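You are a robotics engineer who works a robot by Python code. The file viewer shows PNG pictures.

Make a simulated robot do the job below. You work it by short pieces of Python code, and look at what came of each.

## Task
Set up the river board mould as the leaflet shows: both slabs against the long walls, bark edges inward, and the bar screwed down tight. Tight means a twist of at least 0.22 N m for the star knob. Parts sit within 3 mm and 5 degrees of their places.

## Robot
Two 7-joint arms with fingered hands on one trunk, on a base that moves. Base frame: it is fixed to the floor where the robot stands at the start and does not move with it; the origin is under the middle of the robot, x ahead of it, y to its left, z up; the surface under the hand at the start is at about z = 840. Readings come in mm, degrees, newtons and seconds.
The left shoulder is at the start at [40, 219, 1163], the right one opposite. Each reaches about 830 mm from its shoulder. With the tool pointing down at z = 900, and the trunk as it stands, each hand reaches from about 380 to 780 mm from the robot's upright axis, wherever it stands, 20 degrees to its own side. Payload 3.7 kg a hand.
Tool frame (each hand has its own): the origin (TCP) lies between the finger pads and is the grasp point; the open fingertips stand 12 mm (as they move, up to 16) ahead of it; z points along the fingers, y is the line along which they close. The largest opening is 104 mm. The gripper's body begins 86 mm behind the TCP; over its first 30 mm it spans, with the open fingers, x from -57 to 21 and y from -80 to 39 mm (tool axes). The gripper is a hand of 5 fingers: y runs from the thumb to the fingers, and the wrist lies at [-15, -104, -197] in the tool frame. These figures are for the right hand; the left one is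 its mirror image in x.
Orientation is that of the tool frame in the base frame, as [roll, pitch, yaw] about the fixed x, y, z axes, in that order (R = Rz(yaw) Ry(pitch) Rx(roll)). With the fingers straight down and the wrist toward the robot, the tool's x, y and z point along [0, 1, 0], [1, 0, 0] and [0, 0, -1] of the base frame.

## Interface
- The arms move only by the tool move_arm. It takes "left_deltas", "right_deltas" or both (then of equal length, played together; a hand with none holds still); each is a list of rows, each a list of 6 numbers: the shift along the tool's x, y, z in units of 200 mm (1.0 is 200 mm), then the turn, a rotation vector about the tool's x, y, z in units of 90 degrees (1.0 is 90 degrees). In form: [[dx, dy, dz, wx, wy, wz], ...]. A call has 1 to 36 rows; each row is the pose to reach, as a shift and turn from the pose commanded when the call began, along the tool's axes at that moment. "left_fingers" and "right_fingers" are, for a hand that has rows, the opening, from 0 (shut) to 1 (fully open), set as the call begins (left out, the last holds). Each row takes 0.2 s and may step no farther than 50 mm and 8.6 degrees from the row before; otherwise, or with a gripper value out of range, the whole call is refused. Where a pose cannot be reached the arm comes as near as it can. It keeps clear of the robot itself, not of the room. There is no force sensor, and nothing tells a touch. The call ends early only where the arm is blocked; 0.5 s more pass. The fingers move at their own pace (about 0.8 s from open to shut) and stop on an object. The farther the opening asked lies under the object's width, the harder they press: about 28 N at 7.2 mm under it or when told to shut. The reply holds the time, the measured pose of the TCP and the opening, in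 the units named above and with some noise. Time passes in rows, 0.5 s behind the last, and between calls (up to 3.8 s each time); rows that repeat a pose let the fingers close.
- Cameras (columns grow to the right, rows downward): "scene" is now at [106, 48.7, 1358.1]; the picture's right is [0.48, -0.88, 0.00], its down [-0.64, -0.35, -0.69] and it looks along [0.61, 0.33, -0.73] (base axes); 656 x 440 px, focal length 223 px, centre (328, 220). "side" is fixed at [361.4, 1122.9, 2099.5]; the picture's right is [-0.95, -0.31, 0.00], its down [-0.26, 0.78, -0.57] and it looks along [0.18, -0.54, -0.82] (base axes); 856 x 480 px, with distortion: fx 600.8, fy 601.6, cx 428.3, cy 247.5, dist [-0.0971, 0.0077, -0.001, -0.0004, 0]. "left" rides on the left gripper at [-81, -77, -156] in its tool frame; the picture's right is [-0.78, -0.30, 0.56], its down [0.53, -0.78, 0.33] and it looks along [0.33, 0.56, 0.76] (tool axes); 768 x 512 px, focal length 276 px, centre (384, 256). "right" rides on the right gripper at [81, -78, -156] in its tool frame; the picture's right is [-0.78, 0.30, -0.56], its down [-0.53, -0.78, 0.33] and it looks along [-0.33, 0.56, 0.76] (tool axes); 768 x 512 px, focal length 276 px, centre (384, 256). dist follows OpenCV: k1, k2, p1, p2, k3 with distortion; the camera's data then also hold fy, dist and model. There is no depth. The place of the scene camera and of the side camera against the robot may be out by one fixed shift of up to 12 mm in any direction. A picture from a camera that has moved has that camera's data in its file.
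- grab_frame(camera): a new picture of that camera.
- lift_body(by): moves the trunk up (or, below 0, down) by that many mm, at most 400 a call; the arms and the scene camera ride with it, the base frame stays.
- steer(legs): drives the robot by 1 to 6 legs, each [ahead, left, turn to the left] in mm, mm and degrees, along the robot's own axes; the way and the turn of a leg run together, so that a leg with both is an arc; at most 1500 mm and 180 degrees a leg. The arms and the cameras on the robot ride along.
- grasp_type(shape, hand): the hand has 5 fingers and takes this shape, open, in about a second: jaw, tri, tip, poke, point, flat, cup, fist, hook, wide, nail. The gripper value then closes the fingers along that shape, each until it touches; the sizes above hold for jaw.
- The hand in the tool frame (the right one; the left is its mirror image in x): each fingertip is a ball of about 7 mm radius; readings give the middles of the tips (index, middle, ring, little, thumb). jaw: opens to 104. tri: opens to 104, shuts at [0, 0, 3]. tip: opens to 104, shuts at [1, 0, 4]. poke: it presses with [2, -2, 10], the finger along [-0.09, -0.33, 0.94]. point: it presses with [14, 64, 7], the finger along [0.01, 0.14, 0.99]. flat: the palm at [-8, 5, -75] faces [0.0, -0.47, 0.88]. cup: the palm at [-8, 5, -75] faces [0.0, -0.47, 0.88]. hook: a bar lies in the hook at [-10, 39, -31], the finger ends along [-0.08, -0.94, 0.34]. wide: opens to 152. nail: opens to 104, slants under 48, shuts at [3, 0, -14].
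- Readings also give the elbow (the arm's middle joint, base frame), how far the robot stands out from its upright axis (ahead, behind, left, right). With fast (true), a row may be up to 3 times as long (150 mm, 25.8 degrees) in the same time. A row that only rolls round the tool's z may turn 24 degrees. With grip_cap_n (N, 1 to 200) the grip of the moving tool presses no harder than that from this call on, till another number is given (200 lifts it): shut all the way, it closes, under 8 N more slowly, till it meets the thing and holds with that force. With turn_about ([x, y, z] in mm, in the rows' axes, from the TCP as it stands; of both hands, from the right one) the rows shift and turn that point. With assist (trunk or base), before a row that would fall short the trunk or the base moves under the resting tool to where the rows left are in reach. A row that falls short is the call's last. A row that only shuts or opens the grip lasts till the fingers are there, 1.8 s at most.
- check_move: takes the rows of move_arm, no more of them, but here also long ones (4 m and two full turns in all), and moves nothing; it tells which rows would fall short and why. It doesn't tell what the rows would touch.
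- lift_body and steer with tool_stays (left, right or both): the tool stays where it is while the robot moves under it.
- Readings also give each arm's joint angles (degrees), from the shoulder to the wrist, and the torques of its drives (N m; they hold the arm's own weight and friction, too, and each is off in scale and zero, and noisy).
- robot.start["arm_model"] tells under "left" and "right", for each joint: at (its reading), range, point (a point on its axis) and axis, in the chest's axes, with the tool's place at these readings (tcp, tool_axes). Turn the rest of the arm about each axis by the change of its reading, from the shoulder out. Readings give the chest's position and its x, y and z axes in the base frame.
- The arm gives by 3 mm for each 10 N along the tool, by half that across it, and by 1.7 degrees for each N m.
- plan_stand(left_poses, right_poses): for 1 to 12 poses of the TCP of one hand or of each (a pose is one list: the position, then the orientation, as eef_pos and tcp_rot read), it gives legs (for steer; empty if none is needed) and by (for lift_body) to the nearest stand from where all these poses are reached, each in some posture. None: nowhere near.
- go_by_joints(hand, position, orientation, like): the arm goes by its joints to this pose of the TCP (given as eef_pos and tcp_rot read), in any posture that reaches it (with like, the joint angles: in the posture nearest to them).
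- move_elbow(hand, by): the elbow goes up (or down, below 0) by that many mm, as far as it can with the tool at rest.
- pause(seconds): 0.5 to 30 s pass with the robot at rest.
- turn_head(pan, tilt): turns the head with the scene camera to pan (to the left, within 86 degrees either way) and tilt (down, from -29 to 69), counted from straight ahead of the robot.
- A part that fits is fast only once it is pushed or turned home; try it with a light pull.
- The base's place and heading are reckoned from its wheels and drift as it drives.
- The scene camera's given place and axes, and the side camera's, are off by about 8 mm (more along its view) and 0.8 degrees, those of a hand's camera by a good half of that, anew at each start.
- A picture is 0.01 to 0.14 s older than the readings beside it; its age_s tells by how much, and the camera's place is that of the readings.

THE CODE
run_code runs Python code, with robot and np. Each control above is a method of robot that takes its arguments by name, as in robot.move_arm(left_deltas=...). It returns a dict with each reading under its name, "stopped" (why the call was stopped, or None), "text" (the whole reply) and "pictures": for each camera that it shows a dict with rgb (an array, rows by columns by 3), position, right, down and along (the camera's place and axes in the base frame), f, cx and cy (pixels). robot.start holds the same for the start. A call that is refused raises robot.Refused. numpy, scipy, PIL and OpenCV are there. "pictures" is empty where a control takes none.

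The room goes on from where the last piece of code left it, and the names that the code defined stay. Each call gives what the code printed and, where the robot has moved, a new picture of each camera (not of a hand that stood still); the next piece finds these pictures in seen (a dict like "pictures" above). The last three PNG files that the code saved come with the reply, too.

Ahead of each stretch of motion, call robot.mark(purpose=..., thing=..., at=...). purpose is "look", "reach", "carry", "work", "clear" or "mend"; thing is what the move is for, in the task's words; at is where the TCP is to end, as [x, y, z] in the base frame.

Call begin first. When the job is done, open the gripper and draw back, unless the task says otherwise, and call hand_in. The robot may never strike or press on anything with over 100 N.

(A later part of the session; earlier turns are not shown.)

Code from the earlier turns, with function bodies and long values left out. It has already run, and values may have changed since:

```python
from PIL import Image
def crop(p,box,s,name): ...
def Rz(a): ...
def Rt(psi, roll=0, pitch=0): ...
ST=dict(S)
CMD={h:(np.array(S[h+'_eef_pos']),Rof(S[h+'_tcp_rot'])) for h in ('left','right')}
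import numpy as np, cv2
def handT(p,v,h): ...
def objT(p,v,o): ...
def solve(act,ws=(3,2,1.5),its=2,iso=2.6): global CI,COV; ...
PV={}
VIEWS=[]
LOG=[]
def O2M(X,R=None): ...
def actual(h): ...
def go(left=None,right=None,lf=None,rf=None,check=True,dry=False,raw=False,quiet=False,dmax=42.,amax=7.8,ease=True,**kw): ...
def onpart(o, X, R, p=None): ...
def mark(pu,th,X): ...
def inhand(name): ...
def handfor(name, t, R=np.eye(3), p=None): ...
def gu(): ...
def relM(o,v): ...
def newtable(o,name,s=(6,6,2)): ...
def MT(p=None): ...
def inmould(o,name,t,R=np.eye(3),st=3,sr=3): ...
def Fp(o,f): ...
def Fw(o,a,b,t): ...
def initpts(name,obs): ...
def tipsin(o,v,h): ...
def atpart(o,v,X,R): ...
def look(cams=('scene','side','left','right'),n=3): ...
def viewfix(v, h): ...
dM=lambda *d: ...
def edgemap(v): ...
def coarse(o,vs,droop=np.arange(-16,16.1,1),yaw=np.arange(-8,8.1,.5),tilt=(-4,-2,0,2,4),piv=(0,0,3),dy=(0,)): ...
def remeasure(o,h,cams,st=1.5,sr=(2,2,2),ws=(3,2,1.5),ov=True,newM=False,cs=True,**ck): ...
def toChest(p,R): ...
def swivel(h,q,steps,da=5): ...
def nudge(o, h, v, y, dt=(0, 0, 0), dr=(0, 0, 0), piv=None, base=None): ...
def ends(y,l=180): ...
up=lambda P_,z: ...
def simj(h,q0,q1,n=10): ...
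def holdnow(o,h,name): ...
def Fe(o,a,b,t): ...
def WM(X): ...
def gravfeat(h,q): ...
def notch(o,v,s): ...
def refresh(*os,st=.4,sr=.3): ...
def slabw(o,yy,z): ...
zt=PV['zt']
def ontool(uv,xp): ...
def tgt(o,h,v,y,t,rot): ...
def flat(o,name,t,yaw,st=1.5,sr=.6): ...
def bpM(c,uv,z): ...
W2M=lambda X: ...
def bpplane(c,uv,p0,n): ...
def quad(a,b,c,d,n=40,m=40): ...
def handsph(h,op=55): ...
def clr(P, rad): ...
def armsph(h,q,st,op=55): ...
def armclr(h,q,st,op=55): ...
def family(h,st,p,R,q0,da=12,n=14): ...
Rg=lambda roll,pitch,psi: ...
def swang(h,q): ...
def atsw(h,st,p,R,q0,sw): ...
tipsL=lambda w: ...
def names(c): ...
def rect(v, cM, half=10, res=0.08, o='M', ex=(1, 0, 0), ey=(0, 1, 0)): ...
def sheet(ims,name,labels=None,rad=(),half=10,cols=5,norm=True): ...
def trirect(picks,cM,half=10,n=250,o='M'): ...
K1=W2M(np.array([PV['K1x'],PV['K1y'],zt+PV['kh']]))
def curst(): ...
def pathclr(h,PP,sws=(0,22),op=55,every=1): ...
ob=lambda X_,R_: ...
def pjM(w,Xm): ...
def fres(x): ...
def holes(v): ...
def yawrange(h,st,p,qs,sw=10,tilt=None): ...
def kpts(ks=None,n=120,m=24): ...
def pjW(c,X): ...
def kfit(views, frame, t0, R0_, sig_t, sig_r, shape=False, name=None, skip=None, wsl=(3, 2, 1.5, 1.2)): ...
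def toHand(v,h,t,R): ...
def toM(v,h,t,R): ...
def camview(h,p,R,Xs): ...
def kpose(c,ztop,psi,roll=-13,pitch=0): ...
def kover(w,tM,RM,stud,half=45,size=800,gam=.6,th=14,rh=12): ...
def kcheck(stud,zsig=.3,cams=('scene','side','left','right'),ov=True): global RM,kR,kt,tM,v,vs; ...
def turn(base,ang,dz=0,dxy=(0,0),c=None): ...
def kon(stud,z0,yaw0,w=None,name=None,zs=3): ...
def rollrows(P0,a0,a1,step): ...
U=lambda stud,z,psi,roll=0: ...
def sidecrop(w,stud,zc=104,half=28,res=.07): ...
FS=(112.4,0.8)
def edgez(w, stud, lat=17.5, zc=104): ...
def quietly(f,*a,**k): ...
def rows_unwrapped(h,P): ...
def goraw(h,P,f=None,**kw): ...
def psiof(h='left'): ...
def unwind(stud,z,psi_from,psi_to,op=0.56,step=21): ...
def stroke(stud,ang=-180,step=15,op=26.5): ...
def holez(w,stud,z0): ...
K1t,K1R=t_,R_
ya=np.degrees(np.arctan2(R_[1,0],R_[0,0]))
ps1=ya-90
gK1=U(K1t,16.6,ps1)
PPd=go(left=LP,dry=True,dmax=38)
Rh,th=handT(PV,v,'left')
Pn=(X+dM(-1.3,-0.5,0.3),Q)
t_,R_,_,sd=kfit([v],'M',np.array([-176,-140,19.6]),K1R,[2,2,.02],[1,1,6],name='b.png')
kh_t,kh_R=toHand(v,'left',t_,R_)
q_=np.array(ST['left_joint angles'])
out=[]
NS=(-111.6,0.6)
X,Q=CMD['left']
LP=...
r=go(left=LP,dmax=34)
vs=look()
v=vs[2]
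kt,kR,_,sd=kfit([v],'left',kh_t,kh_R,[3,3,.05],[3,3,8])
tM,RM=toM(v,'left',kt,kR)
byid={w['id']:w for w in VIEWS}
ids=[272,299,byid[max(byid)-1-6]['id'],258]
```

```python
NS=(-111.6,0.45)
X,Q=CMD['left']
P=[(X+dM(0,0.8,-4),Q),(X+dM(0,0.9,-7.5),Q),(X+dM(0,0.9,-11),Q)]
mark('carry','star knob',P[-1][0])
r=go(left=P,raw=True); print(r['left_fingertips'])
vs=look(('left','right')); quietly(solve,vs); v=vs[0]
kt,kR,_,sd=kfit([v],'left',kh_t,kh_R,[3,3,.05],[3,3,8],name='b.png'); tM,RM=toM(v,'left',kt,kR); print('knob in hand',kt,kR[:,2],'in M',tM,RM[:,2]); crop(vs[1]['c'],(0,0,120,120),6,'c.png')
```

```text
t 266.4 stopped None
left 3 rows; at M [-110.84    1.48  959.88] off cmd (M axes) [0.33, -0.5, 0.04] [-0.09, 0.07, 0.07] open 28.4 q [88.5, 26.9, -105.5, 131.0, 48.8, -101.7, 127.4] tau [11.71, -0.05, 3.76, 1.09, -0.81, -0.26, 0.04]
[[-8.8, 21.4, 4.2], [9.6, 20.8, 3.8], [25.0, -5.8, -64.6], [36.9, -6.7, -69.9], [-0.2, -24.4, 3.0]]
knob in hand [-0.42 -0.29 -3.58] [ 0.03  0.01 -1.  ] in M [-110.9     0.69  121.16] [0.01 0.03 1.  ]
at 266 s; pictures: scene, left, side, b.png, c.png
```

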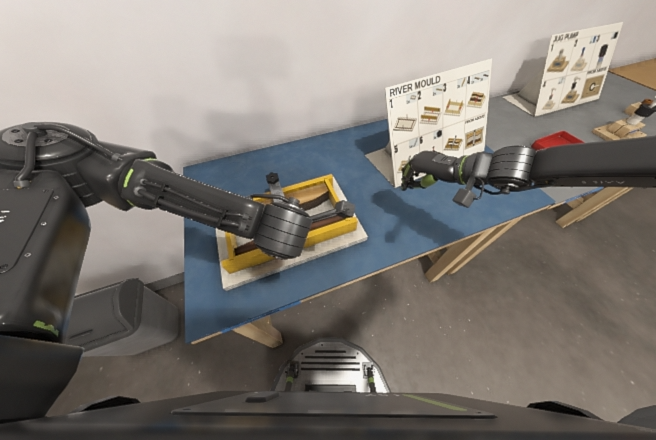

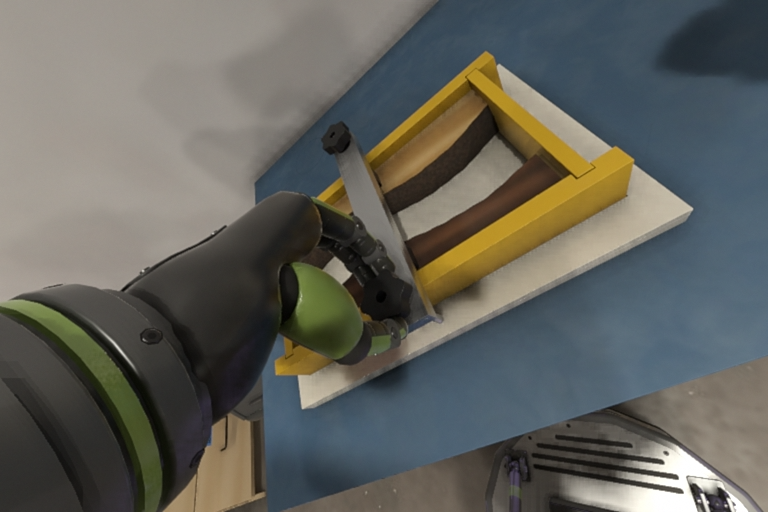

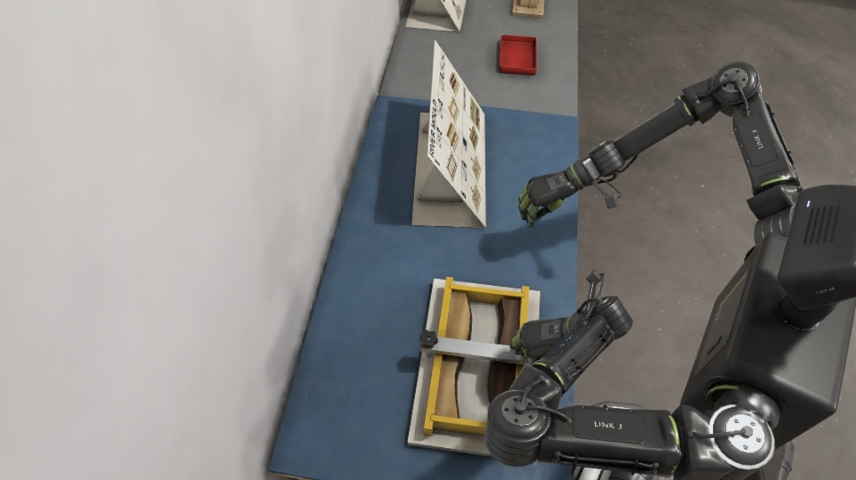

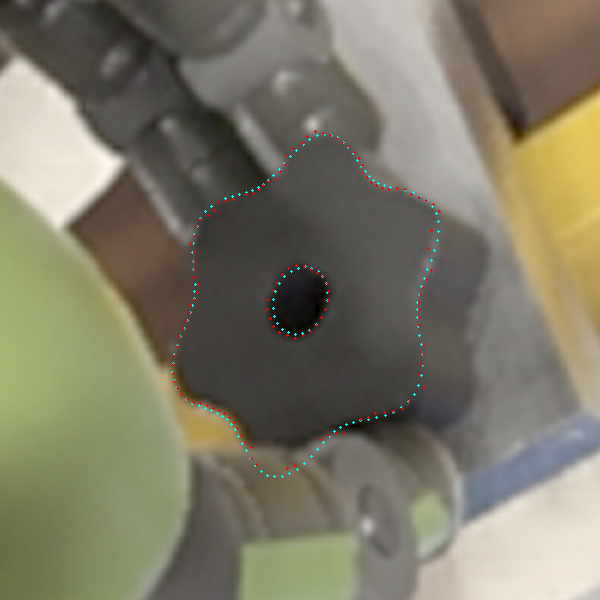

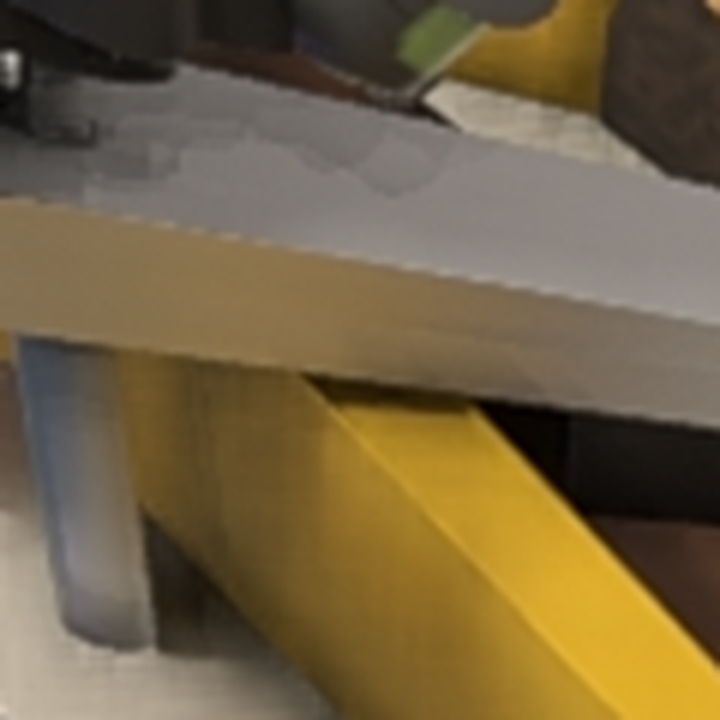

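```python
import inspect
vs=look(); 
print(O2M(*CMD['left'])[0]-np.array([0,0,zt]), psiof(), O2M(actual('left')[0])-np.array([0,0,zt]))
from PIL import Image
for i,n in enumerate(('scene','side','left','right')):
    print(n, type(vs[i]), list(vs[i].keys()))
```

```text
[-111.17    1.97  117.91] 0.0022219071273118915 [-110.83    1.47  117.95]
scene <class 'dict'> ['id', 'cam', 'c', 'snap', 'stand', 'hand', 'state', 'caps', 'rd']
side <class 'dict'> ['id', 'cam', 'c', 'snap', 'stand', 'hand', 'state', 'caps', 'rd']
left <class 'dict'> ['id', 'cam', 'c', 'snap', 'stand', 'hand', 'state', 'caps', 'rd']
right <class 'dict'> ['id', 'cam', 'c', 'snap', 'stand', 'hand', 'state', 'caps', 'rd']
at 266 s; pictures: none, as the robot has not moved
```

```python
P0=O2M(*CMD['left'])[0]
P=[U((NS[0]+(P0[0]-NS[0])*k,NS[1]+(P0[1]-NS[1])*k),z,0) for k,z in((.7,116),(.4,113.5),(.25,111.5),(.2,110.2))]
mark('carry','star knob',P[-1][0])
r=goraw('left',P)
vs=look(('left','right')); quietly(solve,vs,ws=(5,3,2,1.5)); v=vs[0]
print(kon(NS,113.8,30,name='k.png'))
```

```text
t 267.6 None psi -0.0 z 109.4 off [2.41, -0.36, -0.82] [-0.12, -0.05, 0.22] open 29.3 j4 130.4 tau [12.27, -0.31, 4.02, 0.99, -0.97, -0.01, 0.04]
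(array([-111.08,    0.37,  113.75]), np.float64(30.3592763157077))
at 268 s; pictures: scene, left, side, k.png
```

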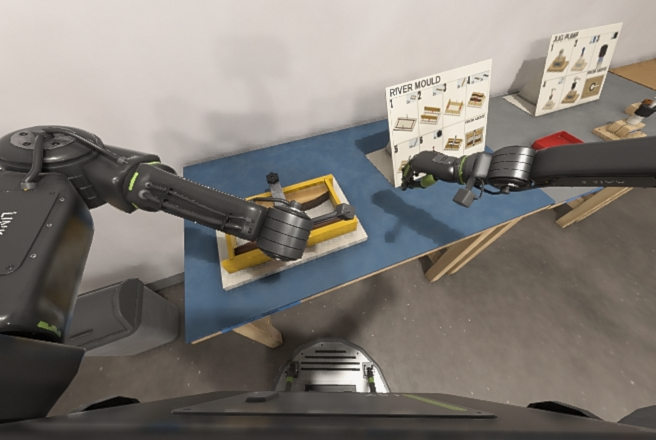

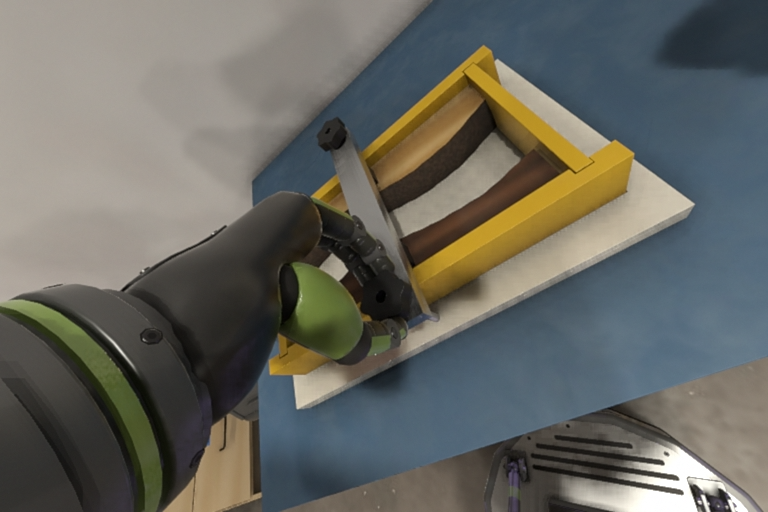

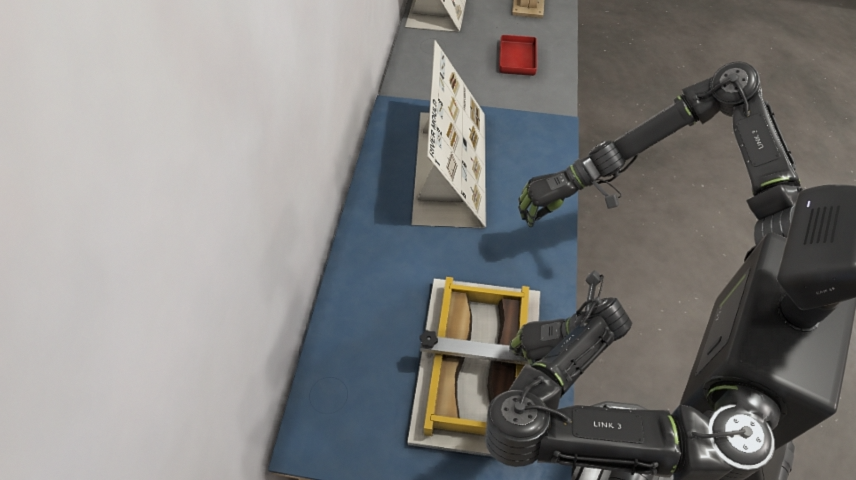

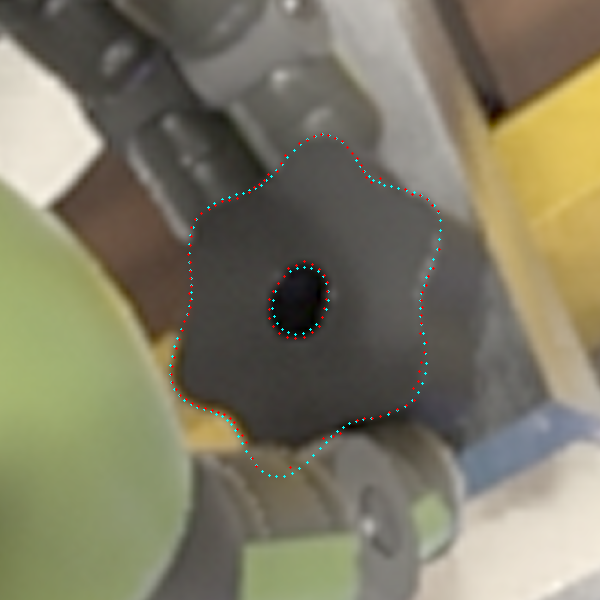

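```python
for L in LOG[-4:]: print(L['time_s'],L['left_eef_pos'],L['left_joint angles'],L['left_joint torques'],L['chest position'],L['left_opening'],L['left_fingertips'][:2],L['left_fingertips'][4])
R_,t_=handT(PV,v,'left'); print('hand in M by camera',W2M(t_))
print('cmd',CMD['left'][0],O2M(CMD['left'][0]),'act',actual('left')[0],O2M(actual('left')[0]))
P0=CMD['left']; P=rollrows(P0,0,-240,15); print(robot.check_move(left_deltas=rows_unwrapped('left',P))['text'])
```

```text
261.8 [282.4, 409.4, 856.6] [80.2, 19.5, -112.4, 105.7, 52.4, -34.6, 32.5] [12.86, -0.4, 4.46, 1.46, -0.41, 0.61, 0.01] [-67.3, 548.7, 1229.5] 30.4 [[-9.8, 21.7, 3.5], [7.4, 22.3, 3.8]] [-0.2, -24.4, 3.0]
265.3 [318.9, 558.5, 969.9] [87.1, 27.4, -101.3, 131.5, 49.7, -104.7, 125.4] [11.53, -0.75, 3.98, 0.57, -0.78, -0.17, -0.04] [-67.4, 549.1, 1229.3] 28.8 [[-8.4, 21.3, 4.4], [8.6, 21.3, 3.9]] [-0.2, -24.4, 3.0]
266.4 [320.3, 559.1, 958.8] [88.5, 26.9, -105.5, 131.0, 48.8, -101.7, 127.4] [11.71, -0.05, 3.76, 1.09, -0.81, -0.26, 0.04] [-66.8, 547.8, 1230.0] 28.4 [[-8.8, 21.4, 4.2], [9.6, 20.8, 3.8]] [-0.2, -24.4, 3.0]
267.6 [319.2, 559.4, 951.7] [87.6, 26.6, -106.1, 130.4, 47.7, -101.5, 127.6] [12.27, -0.31, 4.02, 0.99, -0.97, -0.01, 0.04] [-66.9, 548.0, 1230.0] 29.3 [[-8.8, 21.4, 4.2], [7.9, 21.2, 3.8]] [-0.2, -24.4, 3.0]
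hand in M by camera [-110.95    0.44  110.37]
cmd [318.29 559.12 952.13] [-111.56    0.76  952.13] act [320.72 559.2  951.31] [-109.15    0.4   951.31]
every row is in reach
left fingertips at the last pose, as now bent (base frame): [[313.0, 581.0, 947.0], [300.0, 570.0, 947.0], [303.0, 539.0, 1016.0], [295.0, 531.0, 1021.0], [335.0, 541.0, 948.0]]
at 268 s; pictures: scene, side
```

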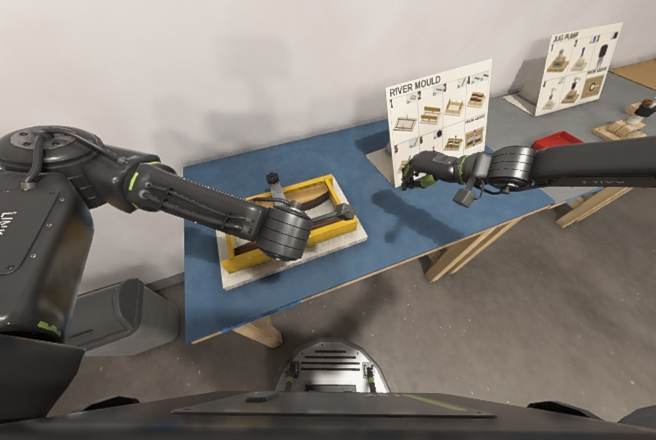

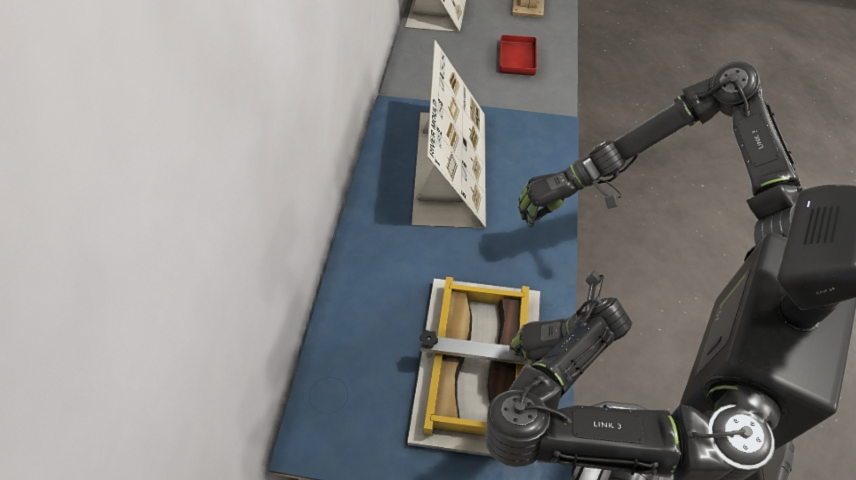

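```python
P0=CMD['left']; P=rollrows(P0,0,-240,15); mark('work','star knob',P[-1][0]); r=goraw('left',P)
print(r['left_joint angles'], r['left_fingertips'])
vs=look(('left','right')); quietly(solve,vs,ws=(5,3,2,1.5)); v=vs[0]
print(kon(NS,113.0,30-240,name='k.png'), W2M(handT(PV,v,'left')[1]))
```

```text
t 271.8 None psi 120.0 z 111.4 off [0.8, 0.33, 1.16] [-0.16, 0.29, -0.11] open 28.4 j4 88.0 tau [15.02, 0.01, 3.89, -1.8, -0.86, -0.08, 0.02]
[94.8, 12.6, -112.0, 88.0, 116.7, -100.0, -146.8] [[-8.2, 22.3, 3.6], [8.5, 22.2, 3.9], [25.0, -5.8, -64.6], [36.9, -6.7, -69.9], [0.5, -23.1, 3.4]]
(array([-112.43,    0.45,  112.93]), np.float64(150.74384836607263)) [-111.73    0.12  110.44]
at 272 s; pictures: scene, left, side, k.png
```

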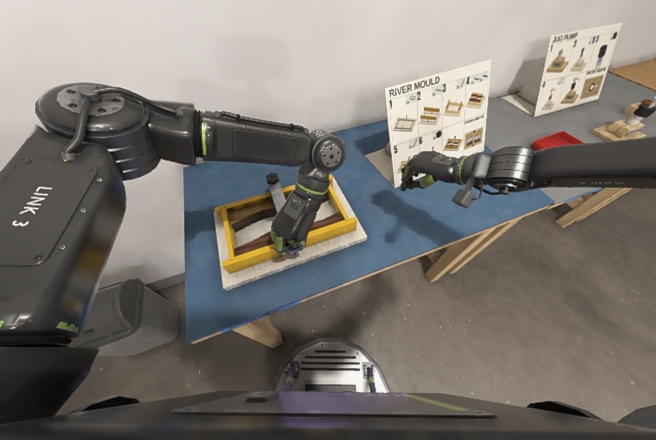

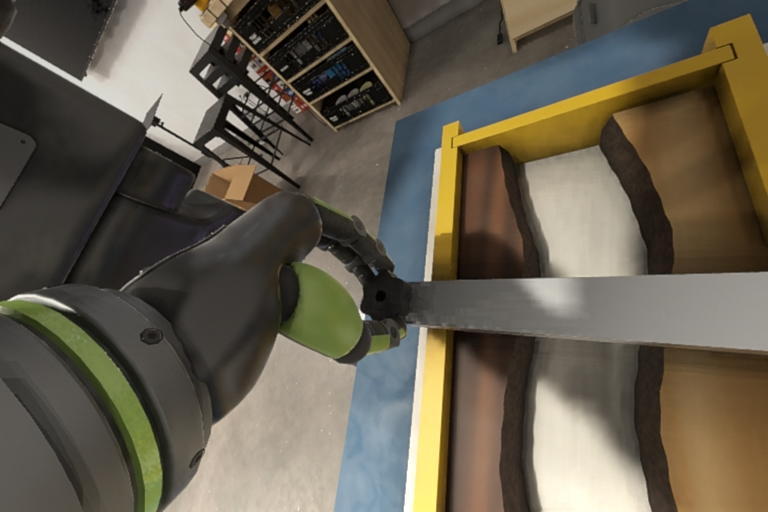

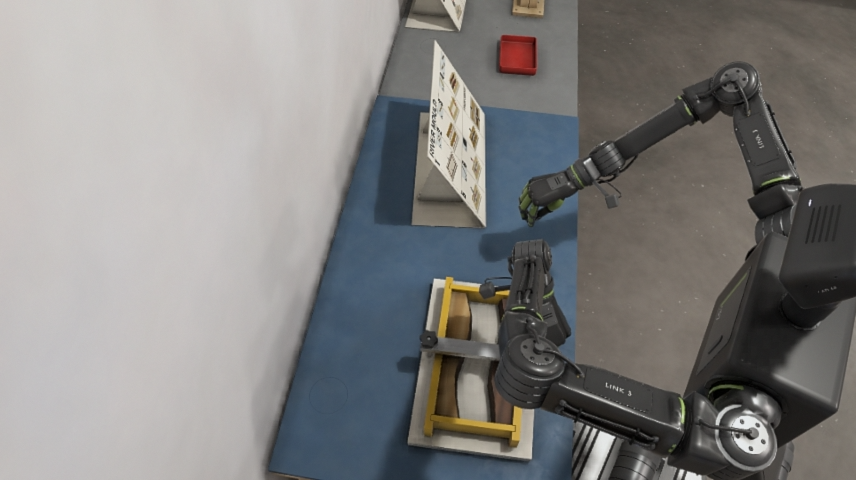

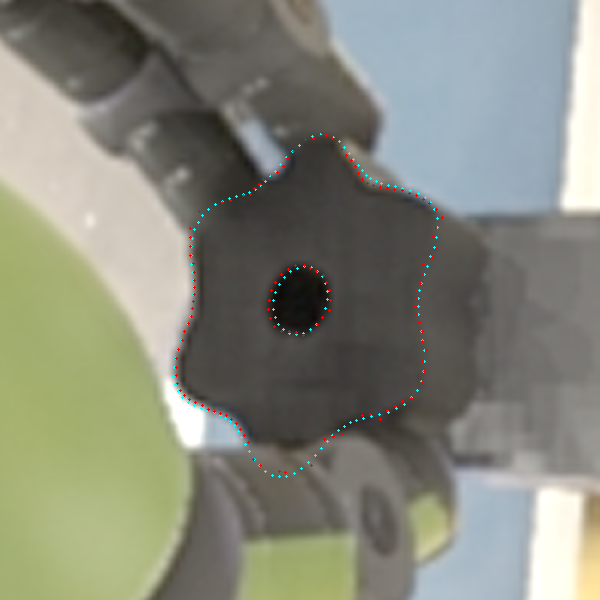

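```python
r=unwind(NS,109.4,-240,0)
vs=look(('left','right')); quietly(solve,vs,ws=(5,3,2,1.5)); v=vs[0]
print(kon(NS,113.0,30,name='k.png'), W2M(handT(PV,v,'left')[1]), r['left_joint angles'])
```

```text
t 276.9 None psi -0.0 z 109.4 off [1.17, -0.85, 0.03] [-0.21, -0.26, 0.04] open 58.3 j4 130.2 tau [11.45, 0.29, 3.76, 1.1, -0.71, -0.26, 0.03]
(array([-111.18,    0.43,  112.8 ]), np.float64(31.036428047255892)) [-110.68   -1.17  110.  ] [87.6, 26.2, -107.0, 130.2, 47.0, -101.1, 128.2]
at 277 s; pictures: scene, left, side, k.png
```

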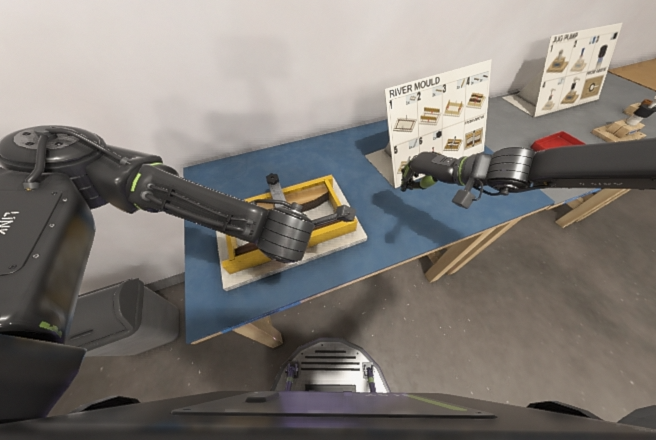

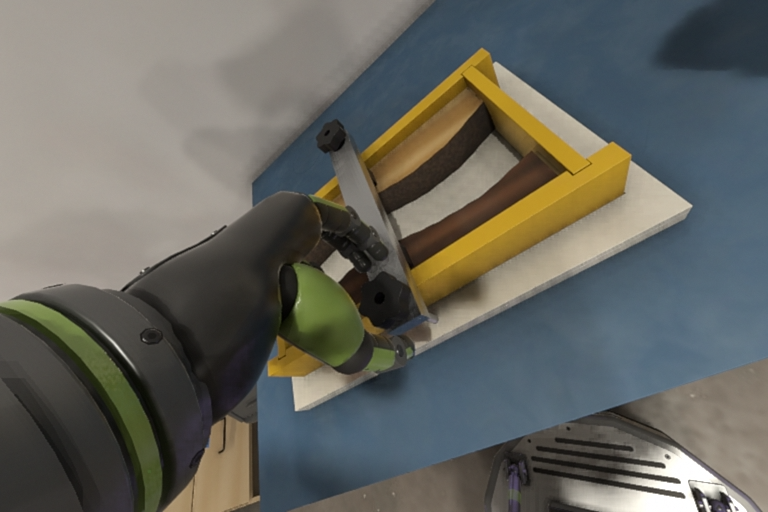

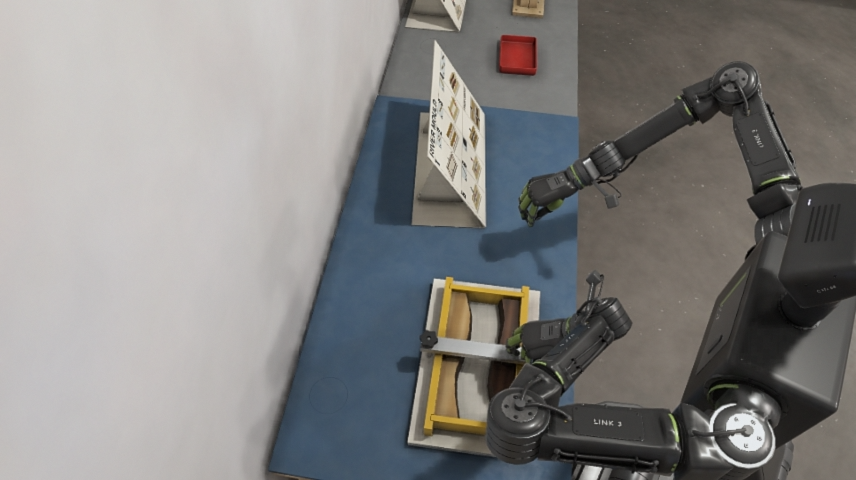

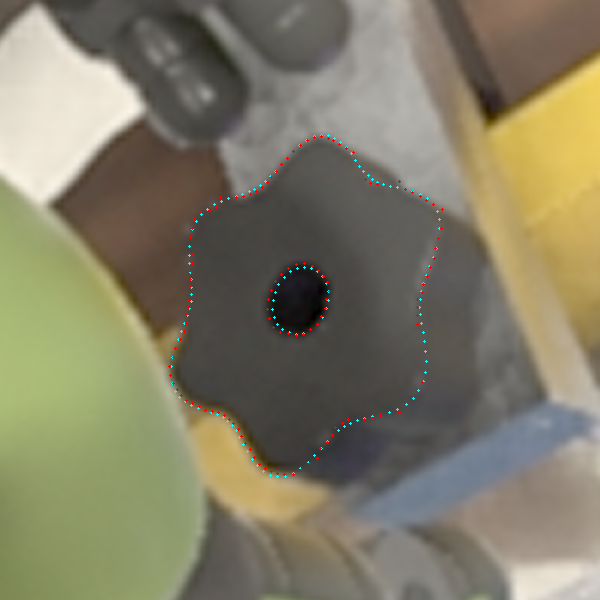

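```python
NSc=(NS[0]-0.2,NS[1]+0.6)
def meas(z0,yaw0,stud=NS,name=None):
    global v,vs
    vs=look(('left','right')); quietly(solve,vs,ws=(5,3,2,1.5)); v=vs[0]
    t_,y_=kon(stud,z0,yaw0,name=name); print('   knob',t_,'yaw %.1f'%y_,'hand',W2M(handT(PV,v,'left')[1])); return t_,y_
zk=112.8
for i in range(3):
    r=stroke(NS,-240)
    zk-=0.833
    r=unwind(NSc,zk-3.6,-240,0)
    t_,y_=meas(zk,31,name='k.png')
    if abs(t_[2]-zk)>0.7 or abs(y_-31)>10: print('unexpected'); break
```

```text
t 281.9 None psi 120.0 z 108.8 off [0.36, 0.81, -0.64] [0.14, 0.12, -0.12] open 30.1 j4 87.9 tau [15.57, -0.07, 4.04, -1.08, -0.68, -0.17, 0.04]
t 287.3 None psi -0.0 z 108.1 off [2.25, -0.4, -0.22] [0.01, -0.34, -0.07] open 57.6 j4 130.4 tau [11.62, -0.06, 3.61, 0.77, -0.97, -0.12, -0.02]
   knob [-111.15    0.44  111.85] yaw 30.0 hand [-111.08    0.52  108.08]
t 292.2 None psi 120.0 z 107.2 off [0.57, -1.49, -1.14] [0.25, -0.03, -0.52] open 30.6 j4 88.0 tau [16.54, 0.96, 3.86, -1.46, -0.83, -1.11, 0.12]
t 297.2 None psi 0.0 z 106.8 off [0.33, -0.87, -0.72] [-0.12, -0.15, -0.04] open 57.8 j4 130.3 tau [11.91, -0.72, 3.55, 0.86, -0.74, -0.24, -0.01]
   knob [-111.18    0.43  111.13] yaw 28.3 hand [-111.66   -0.21  107.17]
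t 302.1 None psi 120.0 z 106.8 off [-0.44, 0.22, -0.78] [-0.46, -0.0, -0.38] open 29.5 j4 88.2 tau [15.26, -0.39, 4.13, -1.15, -0.77, -0.11, 0.02]
t 306.8 None psi 0.0 z 105.2 off [0.7, -2.01, -1.48] [-0.26, -0.31, 0.21] open 57.9 j4 130.4 tau [12.23, -0.7, 3.41, 0.88, -0.75, -0.21, -0.03]
   knob [-111.12    0.44  110.23] yaw 28.8 hand [-110.82   -0.38  106.4 ]
at 307 s; pictures: scene, left, side, k.png
```

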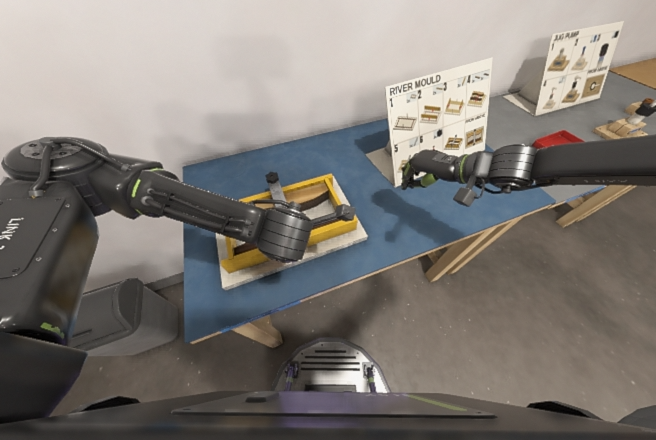

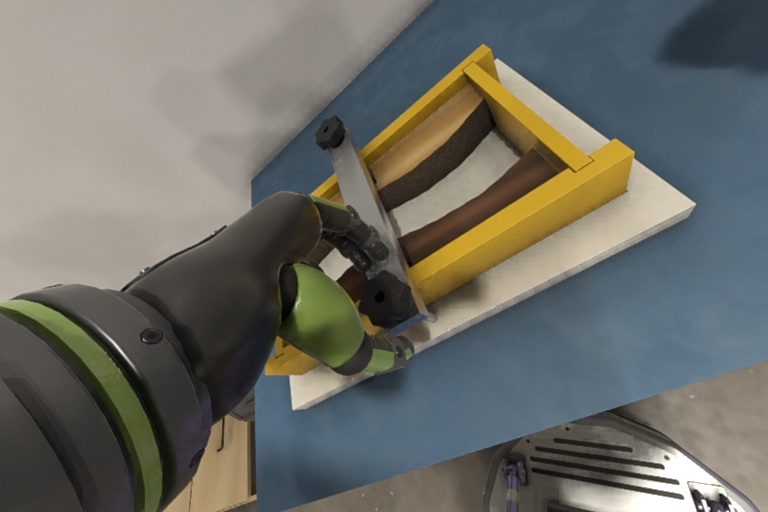

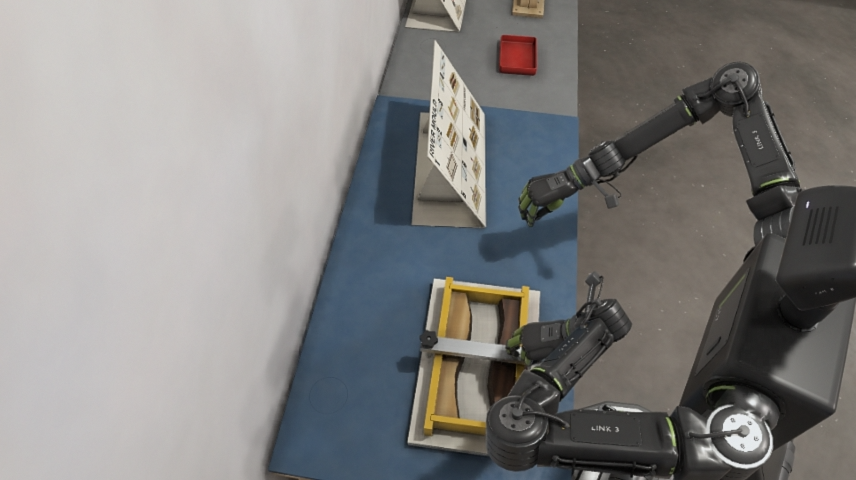

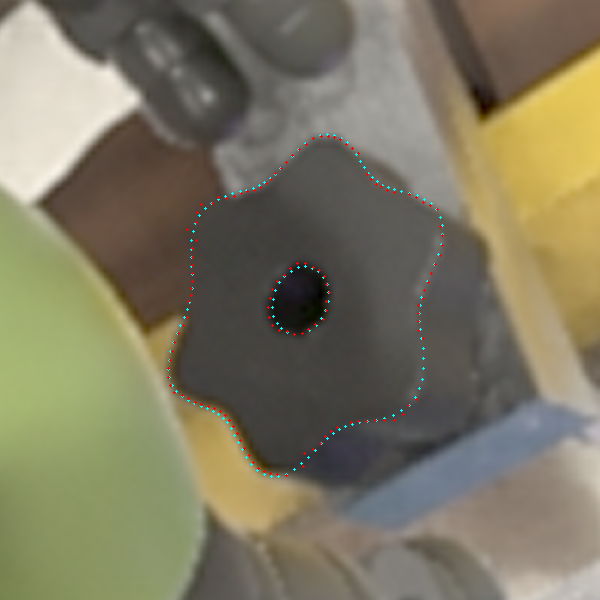

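```python
r=stroke(NS,-240)
zk=109.4
r=unwind(NSc,106.0,-240,0)
t_,y_=meas(zk,29,name='k.png')
print(kon(FS,109.2,-4))
```

```text
t 311.6 None psi 120.0 z 105.9 off [1.66, -0.32, -0.82] [-0.18, -0.16, -0.19] open 30.3 j4 88.3 tau [15.26, -0.38, 3.95, -0.51, -0.14, -0.19, 0.04]
t 316.4 None psi 0.0 z 104.7 off [1.48, -1.0, -1.27] [0.0, 0.11, 0.32] open 57.5 j4 130.2 tau [11.89, -0.74, 3.36, 0.75, -0.71, -0.17, -0.03]
   knob [-111.11    0.42  109.29] yaw 29.1 hand [-110.64   -0.21  105.57]
(array([112.44,   0.06, 109.58]), np.float64(-4.1021851146485755))
at 316 s; pictures: scene, side, k.png
```

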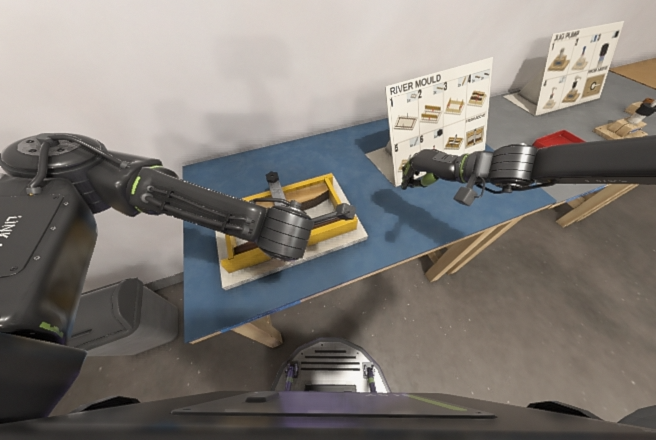

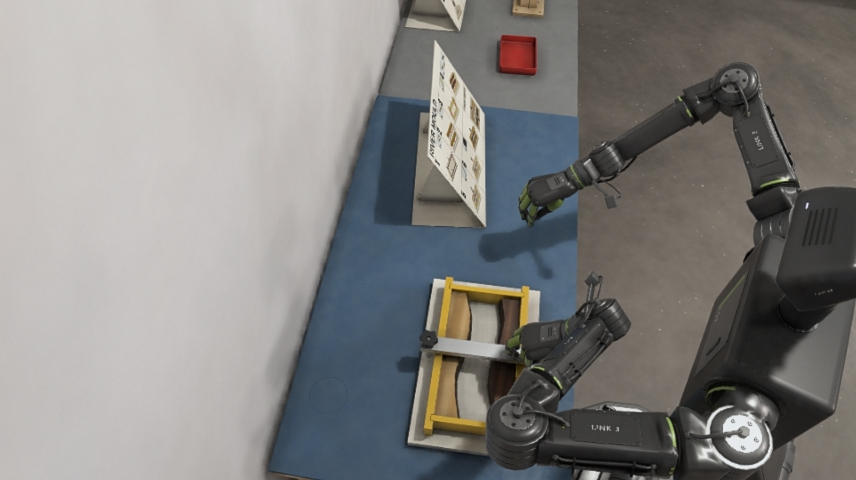

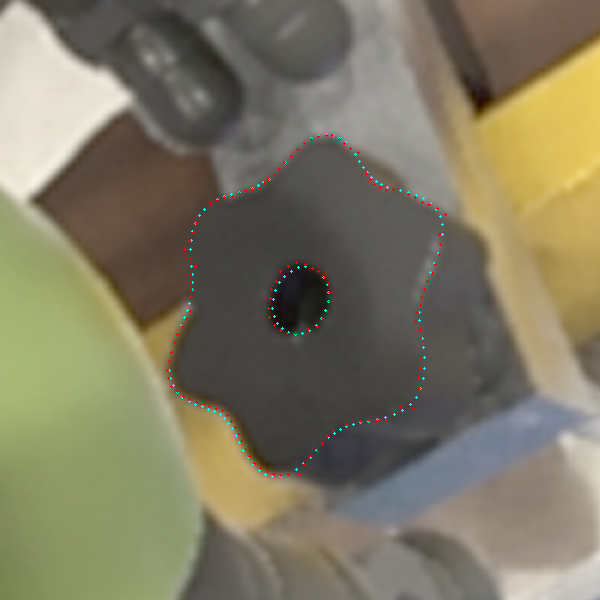

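```python
print(list(robot.grab_frame(camera='left').keys()))
def inhand(yaw0,z0=108.7,stud=NS,name='k.png'):
    global v,vs
    vs=look(('left','right')); quietly(solve,vs,ws=(5,3,2,1.5)); v=vs[0]
    t_,y_=kon(stud,z0,yaw0,name=name); R_,X_=handT(PV,v,'left'); RM=objT(PV,v,'M')[0].T@R_; ps=np.degrees(np.arctan2(RM[1,1],RM[0,1]))
    print('   knob',t_,'yaw %.1f'%y_,'hand',W2M(X_),'psi %.1f'%ps,'knob-hand %.1f'%((y_-ps)%60)); return t_,y_,ps
r=stroke(NS,-200); print(r['left_fingertips'])
o=inhand(29-200)
```

```text
['stopped', 'text', 'taken', 'pictures']
t 321.0 None psi 160.0 z 105.1 off [0.4, -0.83, -0.88] [-0.23, 0.03, -0.03] open 30.2 j4 86.8 tau [16.34, 1.13, 4.43, -0.98, -0.54, -0.09, -0.02]
[[-8.5, 21.9, 3.9], [9.7, 21.9, 4.1], [25.6, -3.9, -65.3], [37.0, -6.5, -70.0], [-1.2, -22.2, 3.6]]
   knob [-111.72    0.42  110.24] yaw -169.9 hand [-111.62    0.11  105.13] psi 160.2 knob-hand 29.9
at 321 s; pictures: scene, left, side, k.png
```

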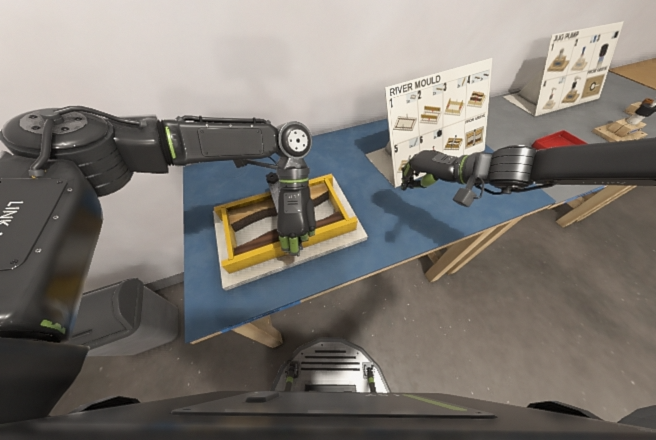

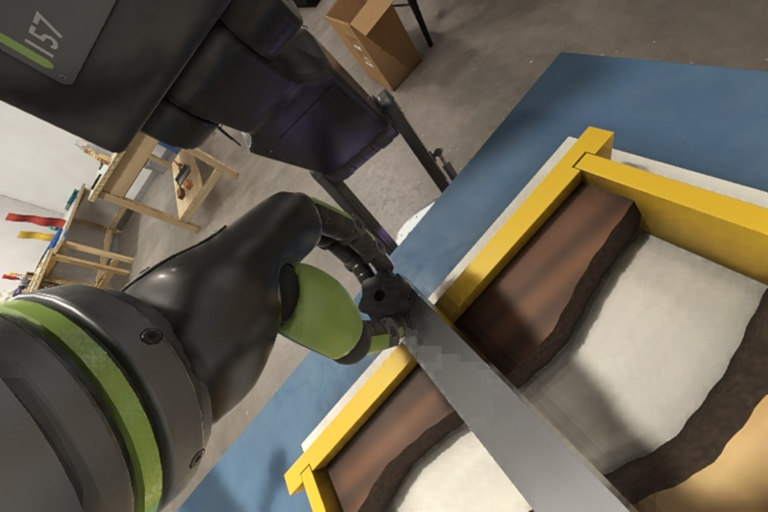

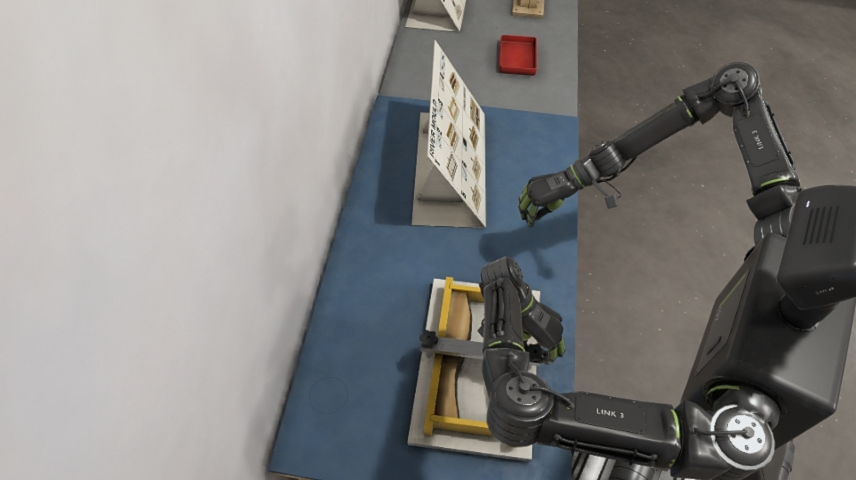

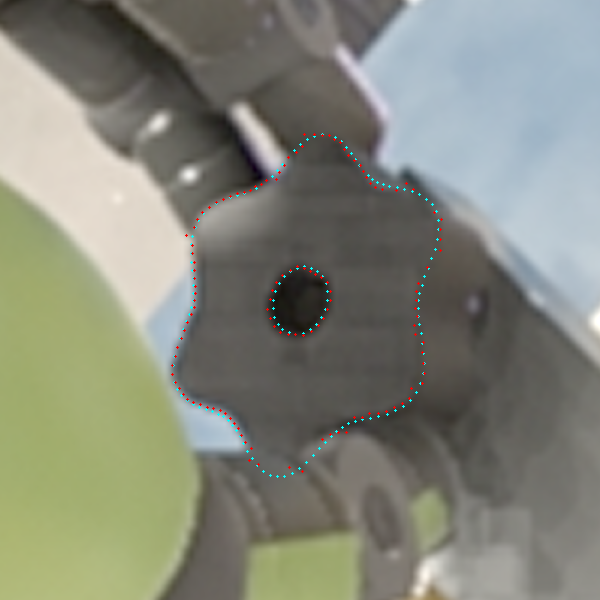

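```python
def more(ang,step=10,f=None):
    P0=CMD['left']; P=rollrows(P0,0,ang,step); mark('work','star knob',P[-1][0]); r=goraw('left',P,f); print('   tips',r['left_fingertips'][:2],r['left_fingertips'][4],'q',r['left_joint angles']); return r
r=more(-40)
o=inhand(29-240)
```

```text
t 322.5 None psi 120.0 z 104.6 off [-0.13, 0.89, -1.38] [-0.13, -0.2, -0.4] open 30.0 j4 88.2 tau [15.74, 0.65, 3.53, -1.36, -0.91, -0.61, 0.06]
   tips [[-8.5, 21.9, 3.9], [9.7, 21.9, 4.1]] [-1.2, -22.2, 3.6] q [92.2, 13.4, -108.7, 88.2, 113.7, -102.3, -145.5]
   knob [-112.49    0.37  108.45] yaw 148.1 hand [-111.44    0.34  105.13] psi 119.7 knob-hand 28.3
at 322 s; pictures: scene, left, side, k.png
```

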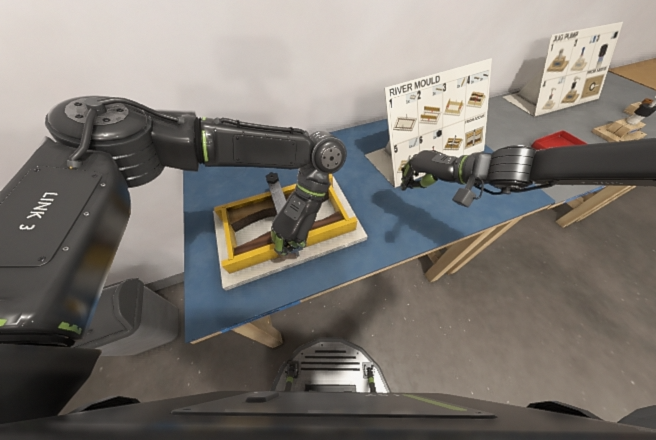

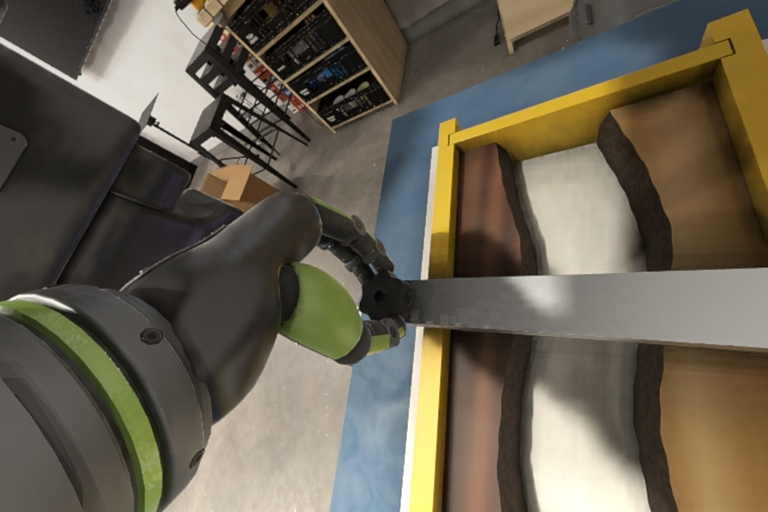

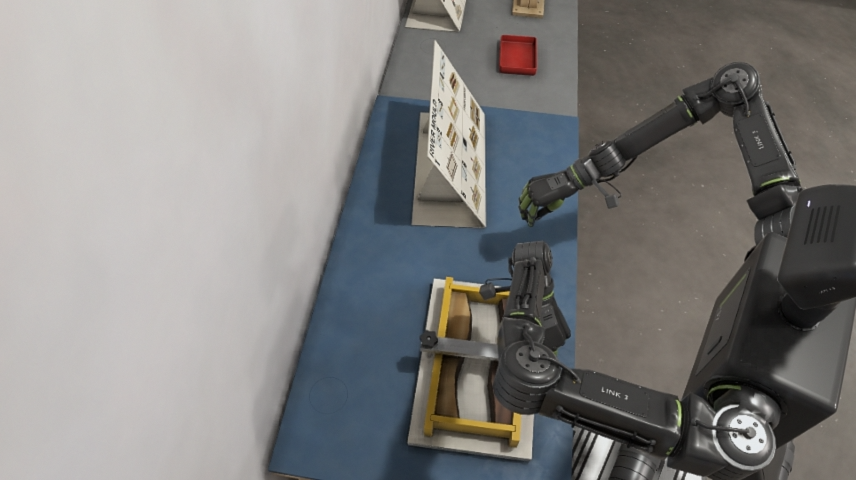

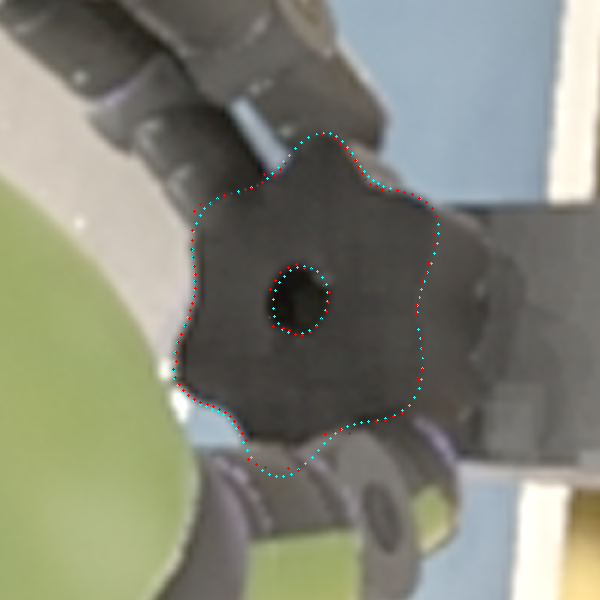

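```python
r=unwind(NSc,105.6,-240,0)
t_,y_=meas(108.5,29,name='k.png')
print(kon(FS,109.2,-4)); print(relM('BAR',v))
```

```text
t 327.1 None psi -0.0 z 106.9 off [0.7, -1.06, 1.3] [-0.1, -0.28, -0.01] open 57.9 j4 130.6 tau [11.83, -0.38, 3.84, 0.87, -0.76, -0.18, 0.05]
   knob [-111.13    0.4   108.61] yaw 29.2 hand [-111.43    0.21  106.2 ]
(array([112.43,   0.09, 109.62]), np.float64(-4.14991068183074))
BAR in mould: [0.28, 0.97, 55.7, 0.24, 0.03, -0.0] sd [0.07, 0.07, 0.12, 0.1, 0.03, 0.03]
[ 0.28  0.97 55.7   0.24  0.03 -0.  ]
at 327 s; pictures: scene, left, side, k.png
```

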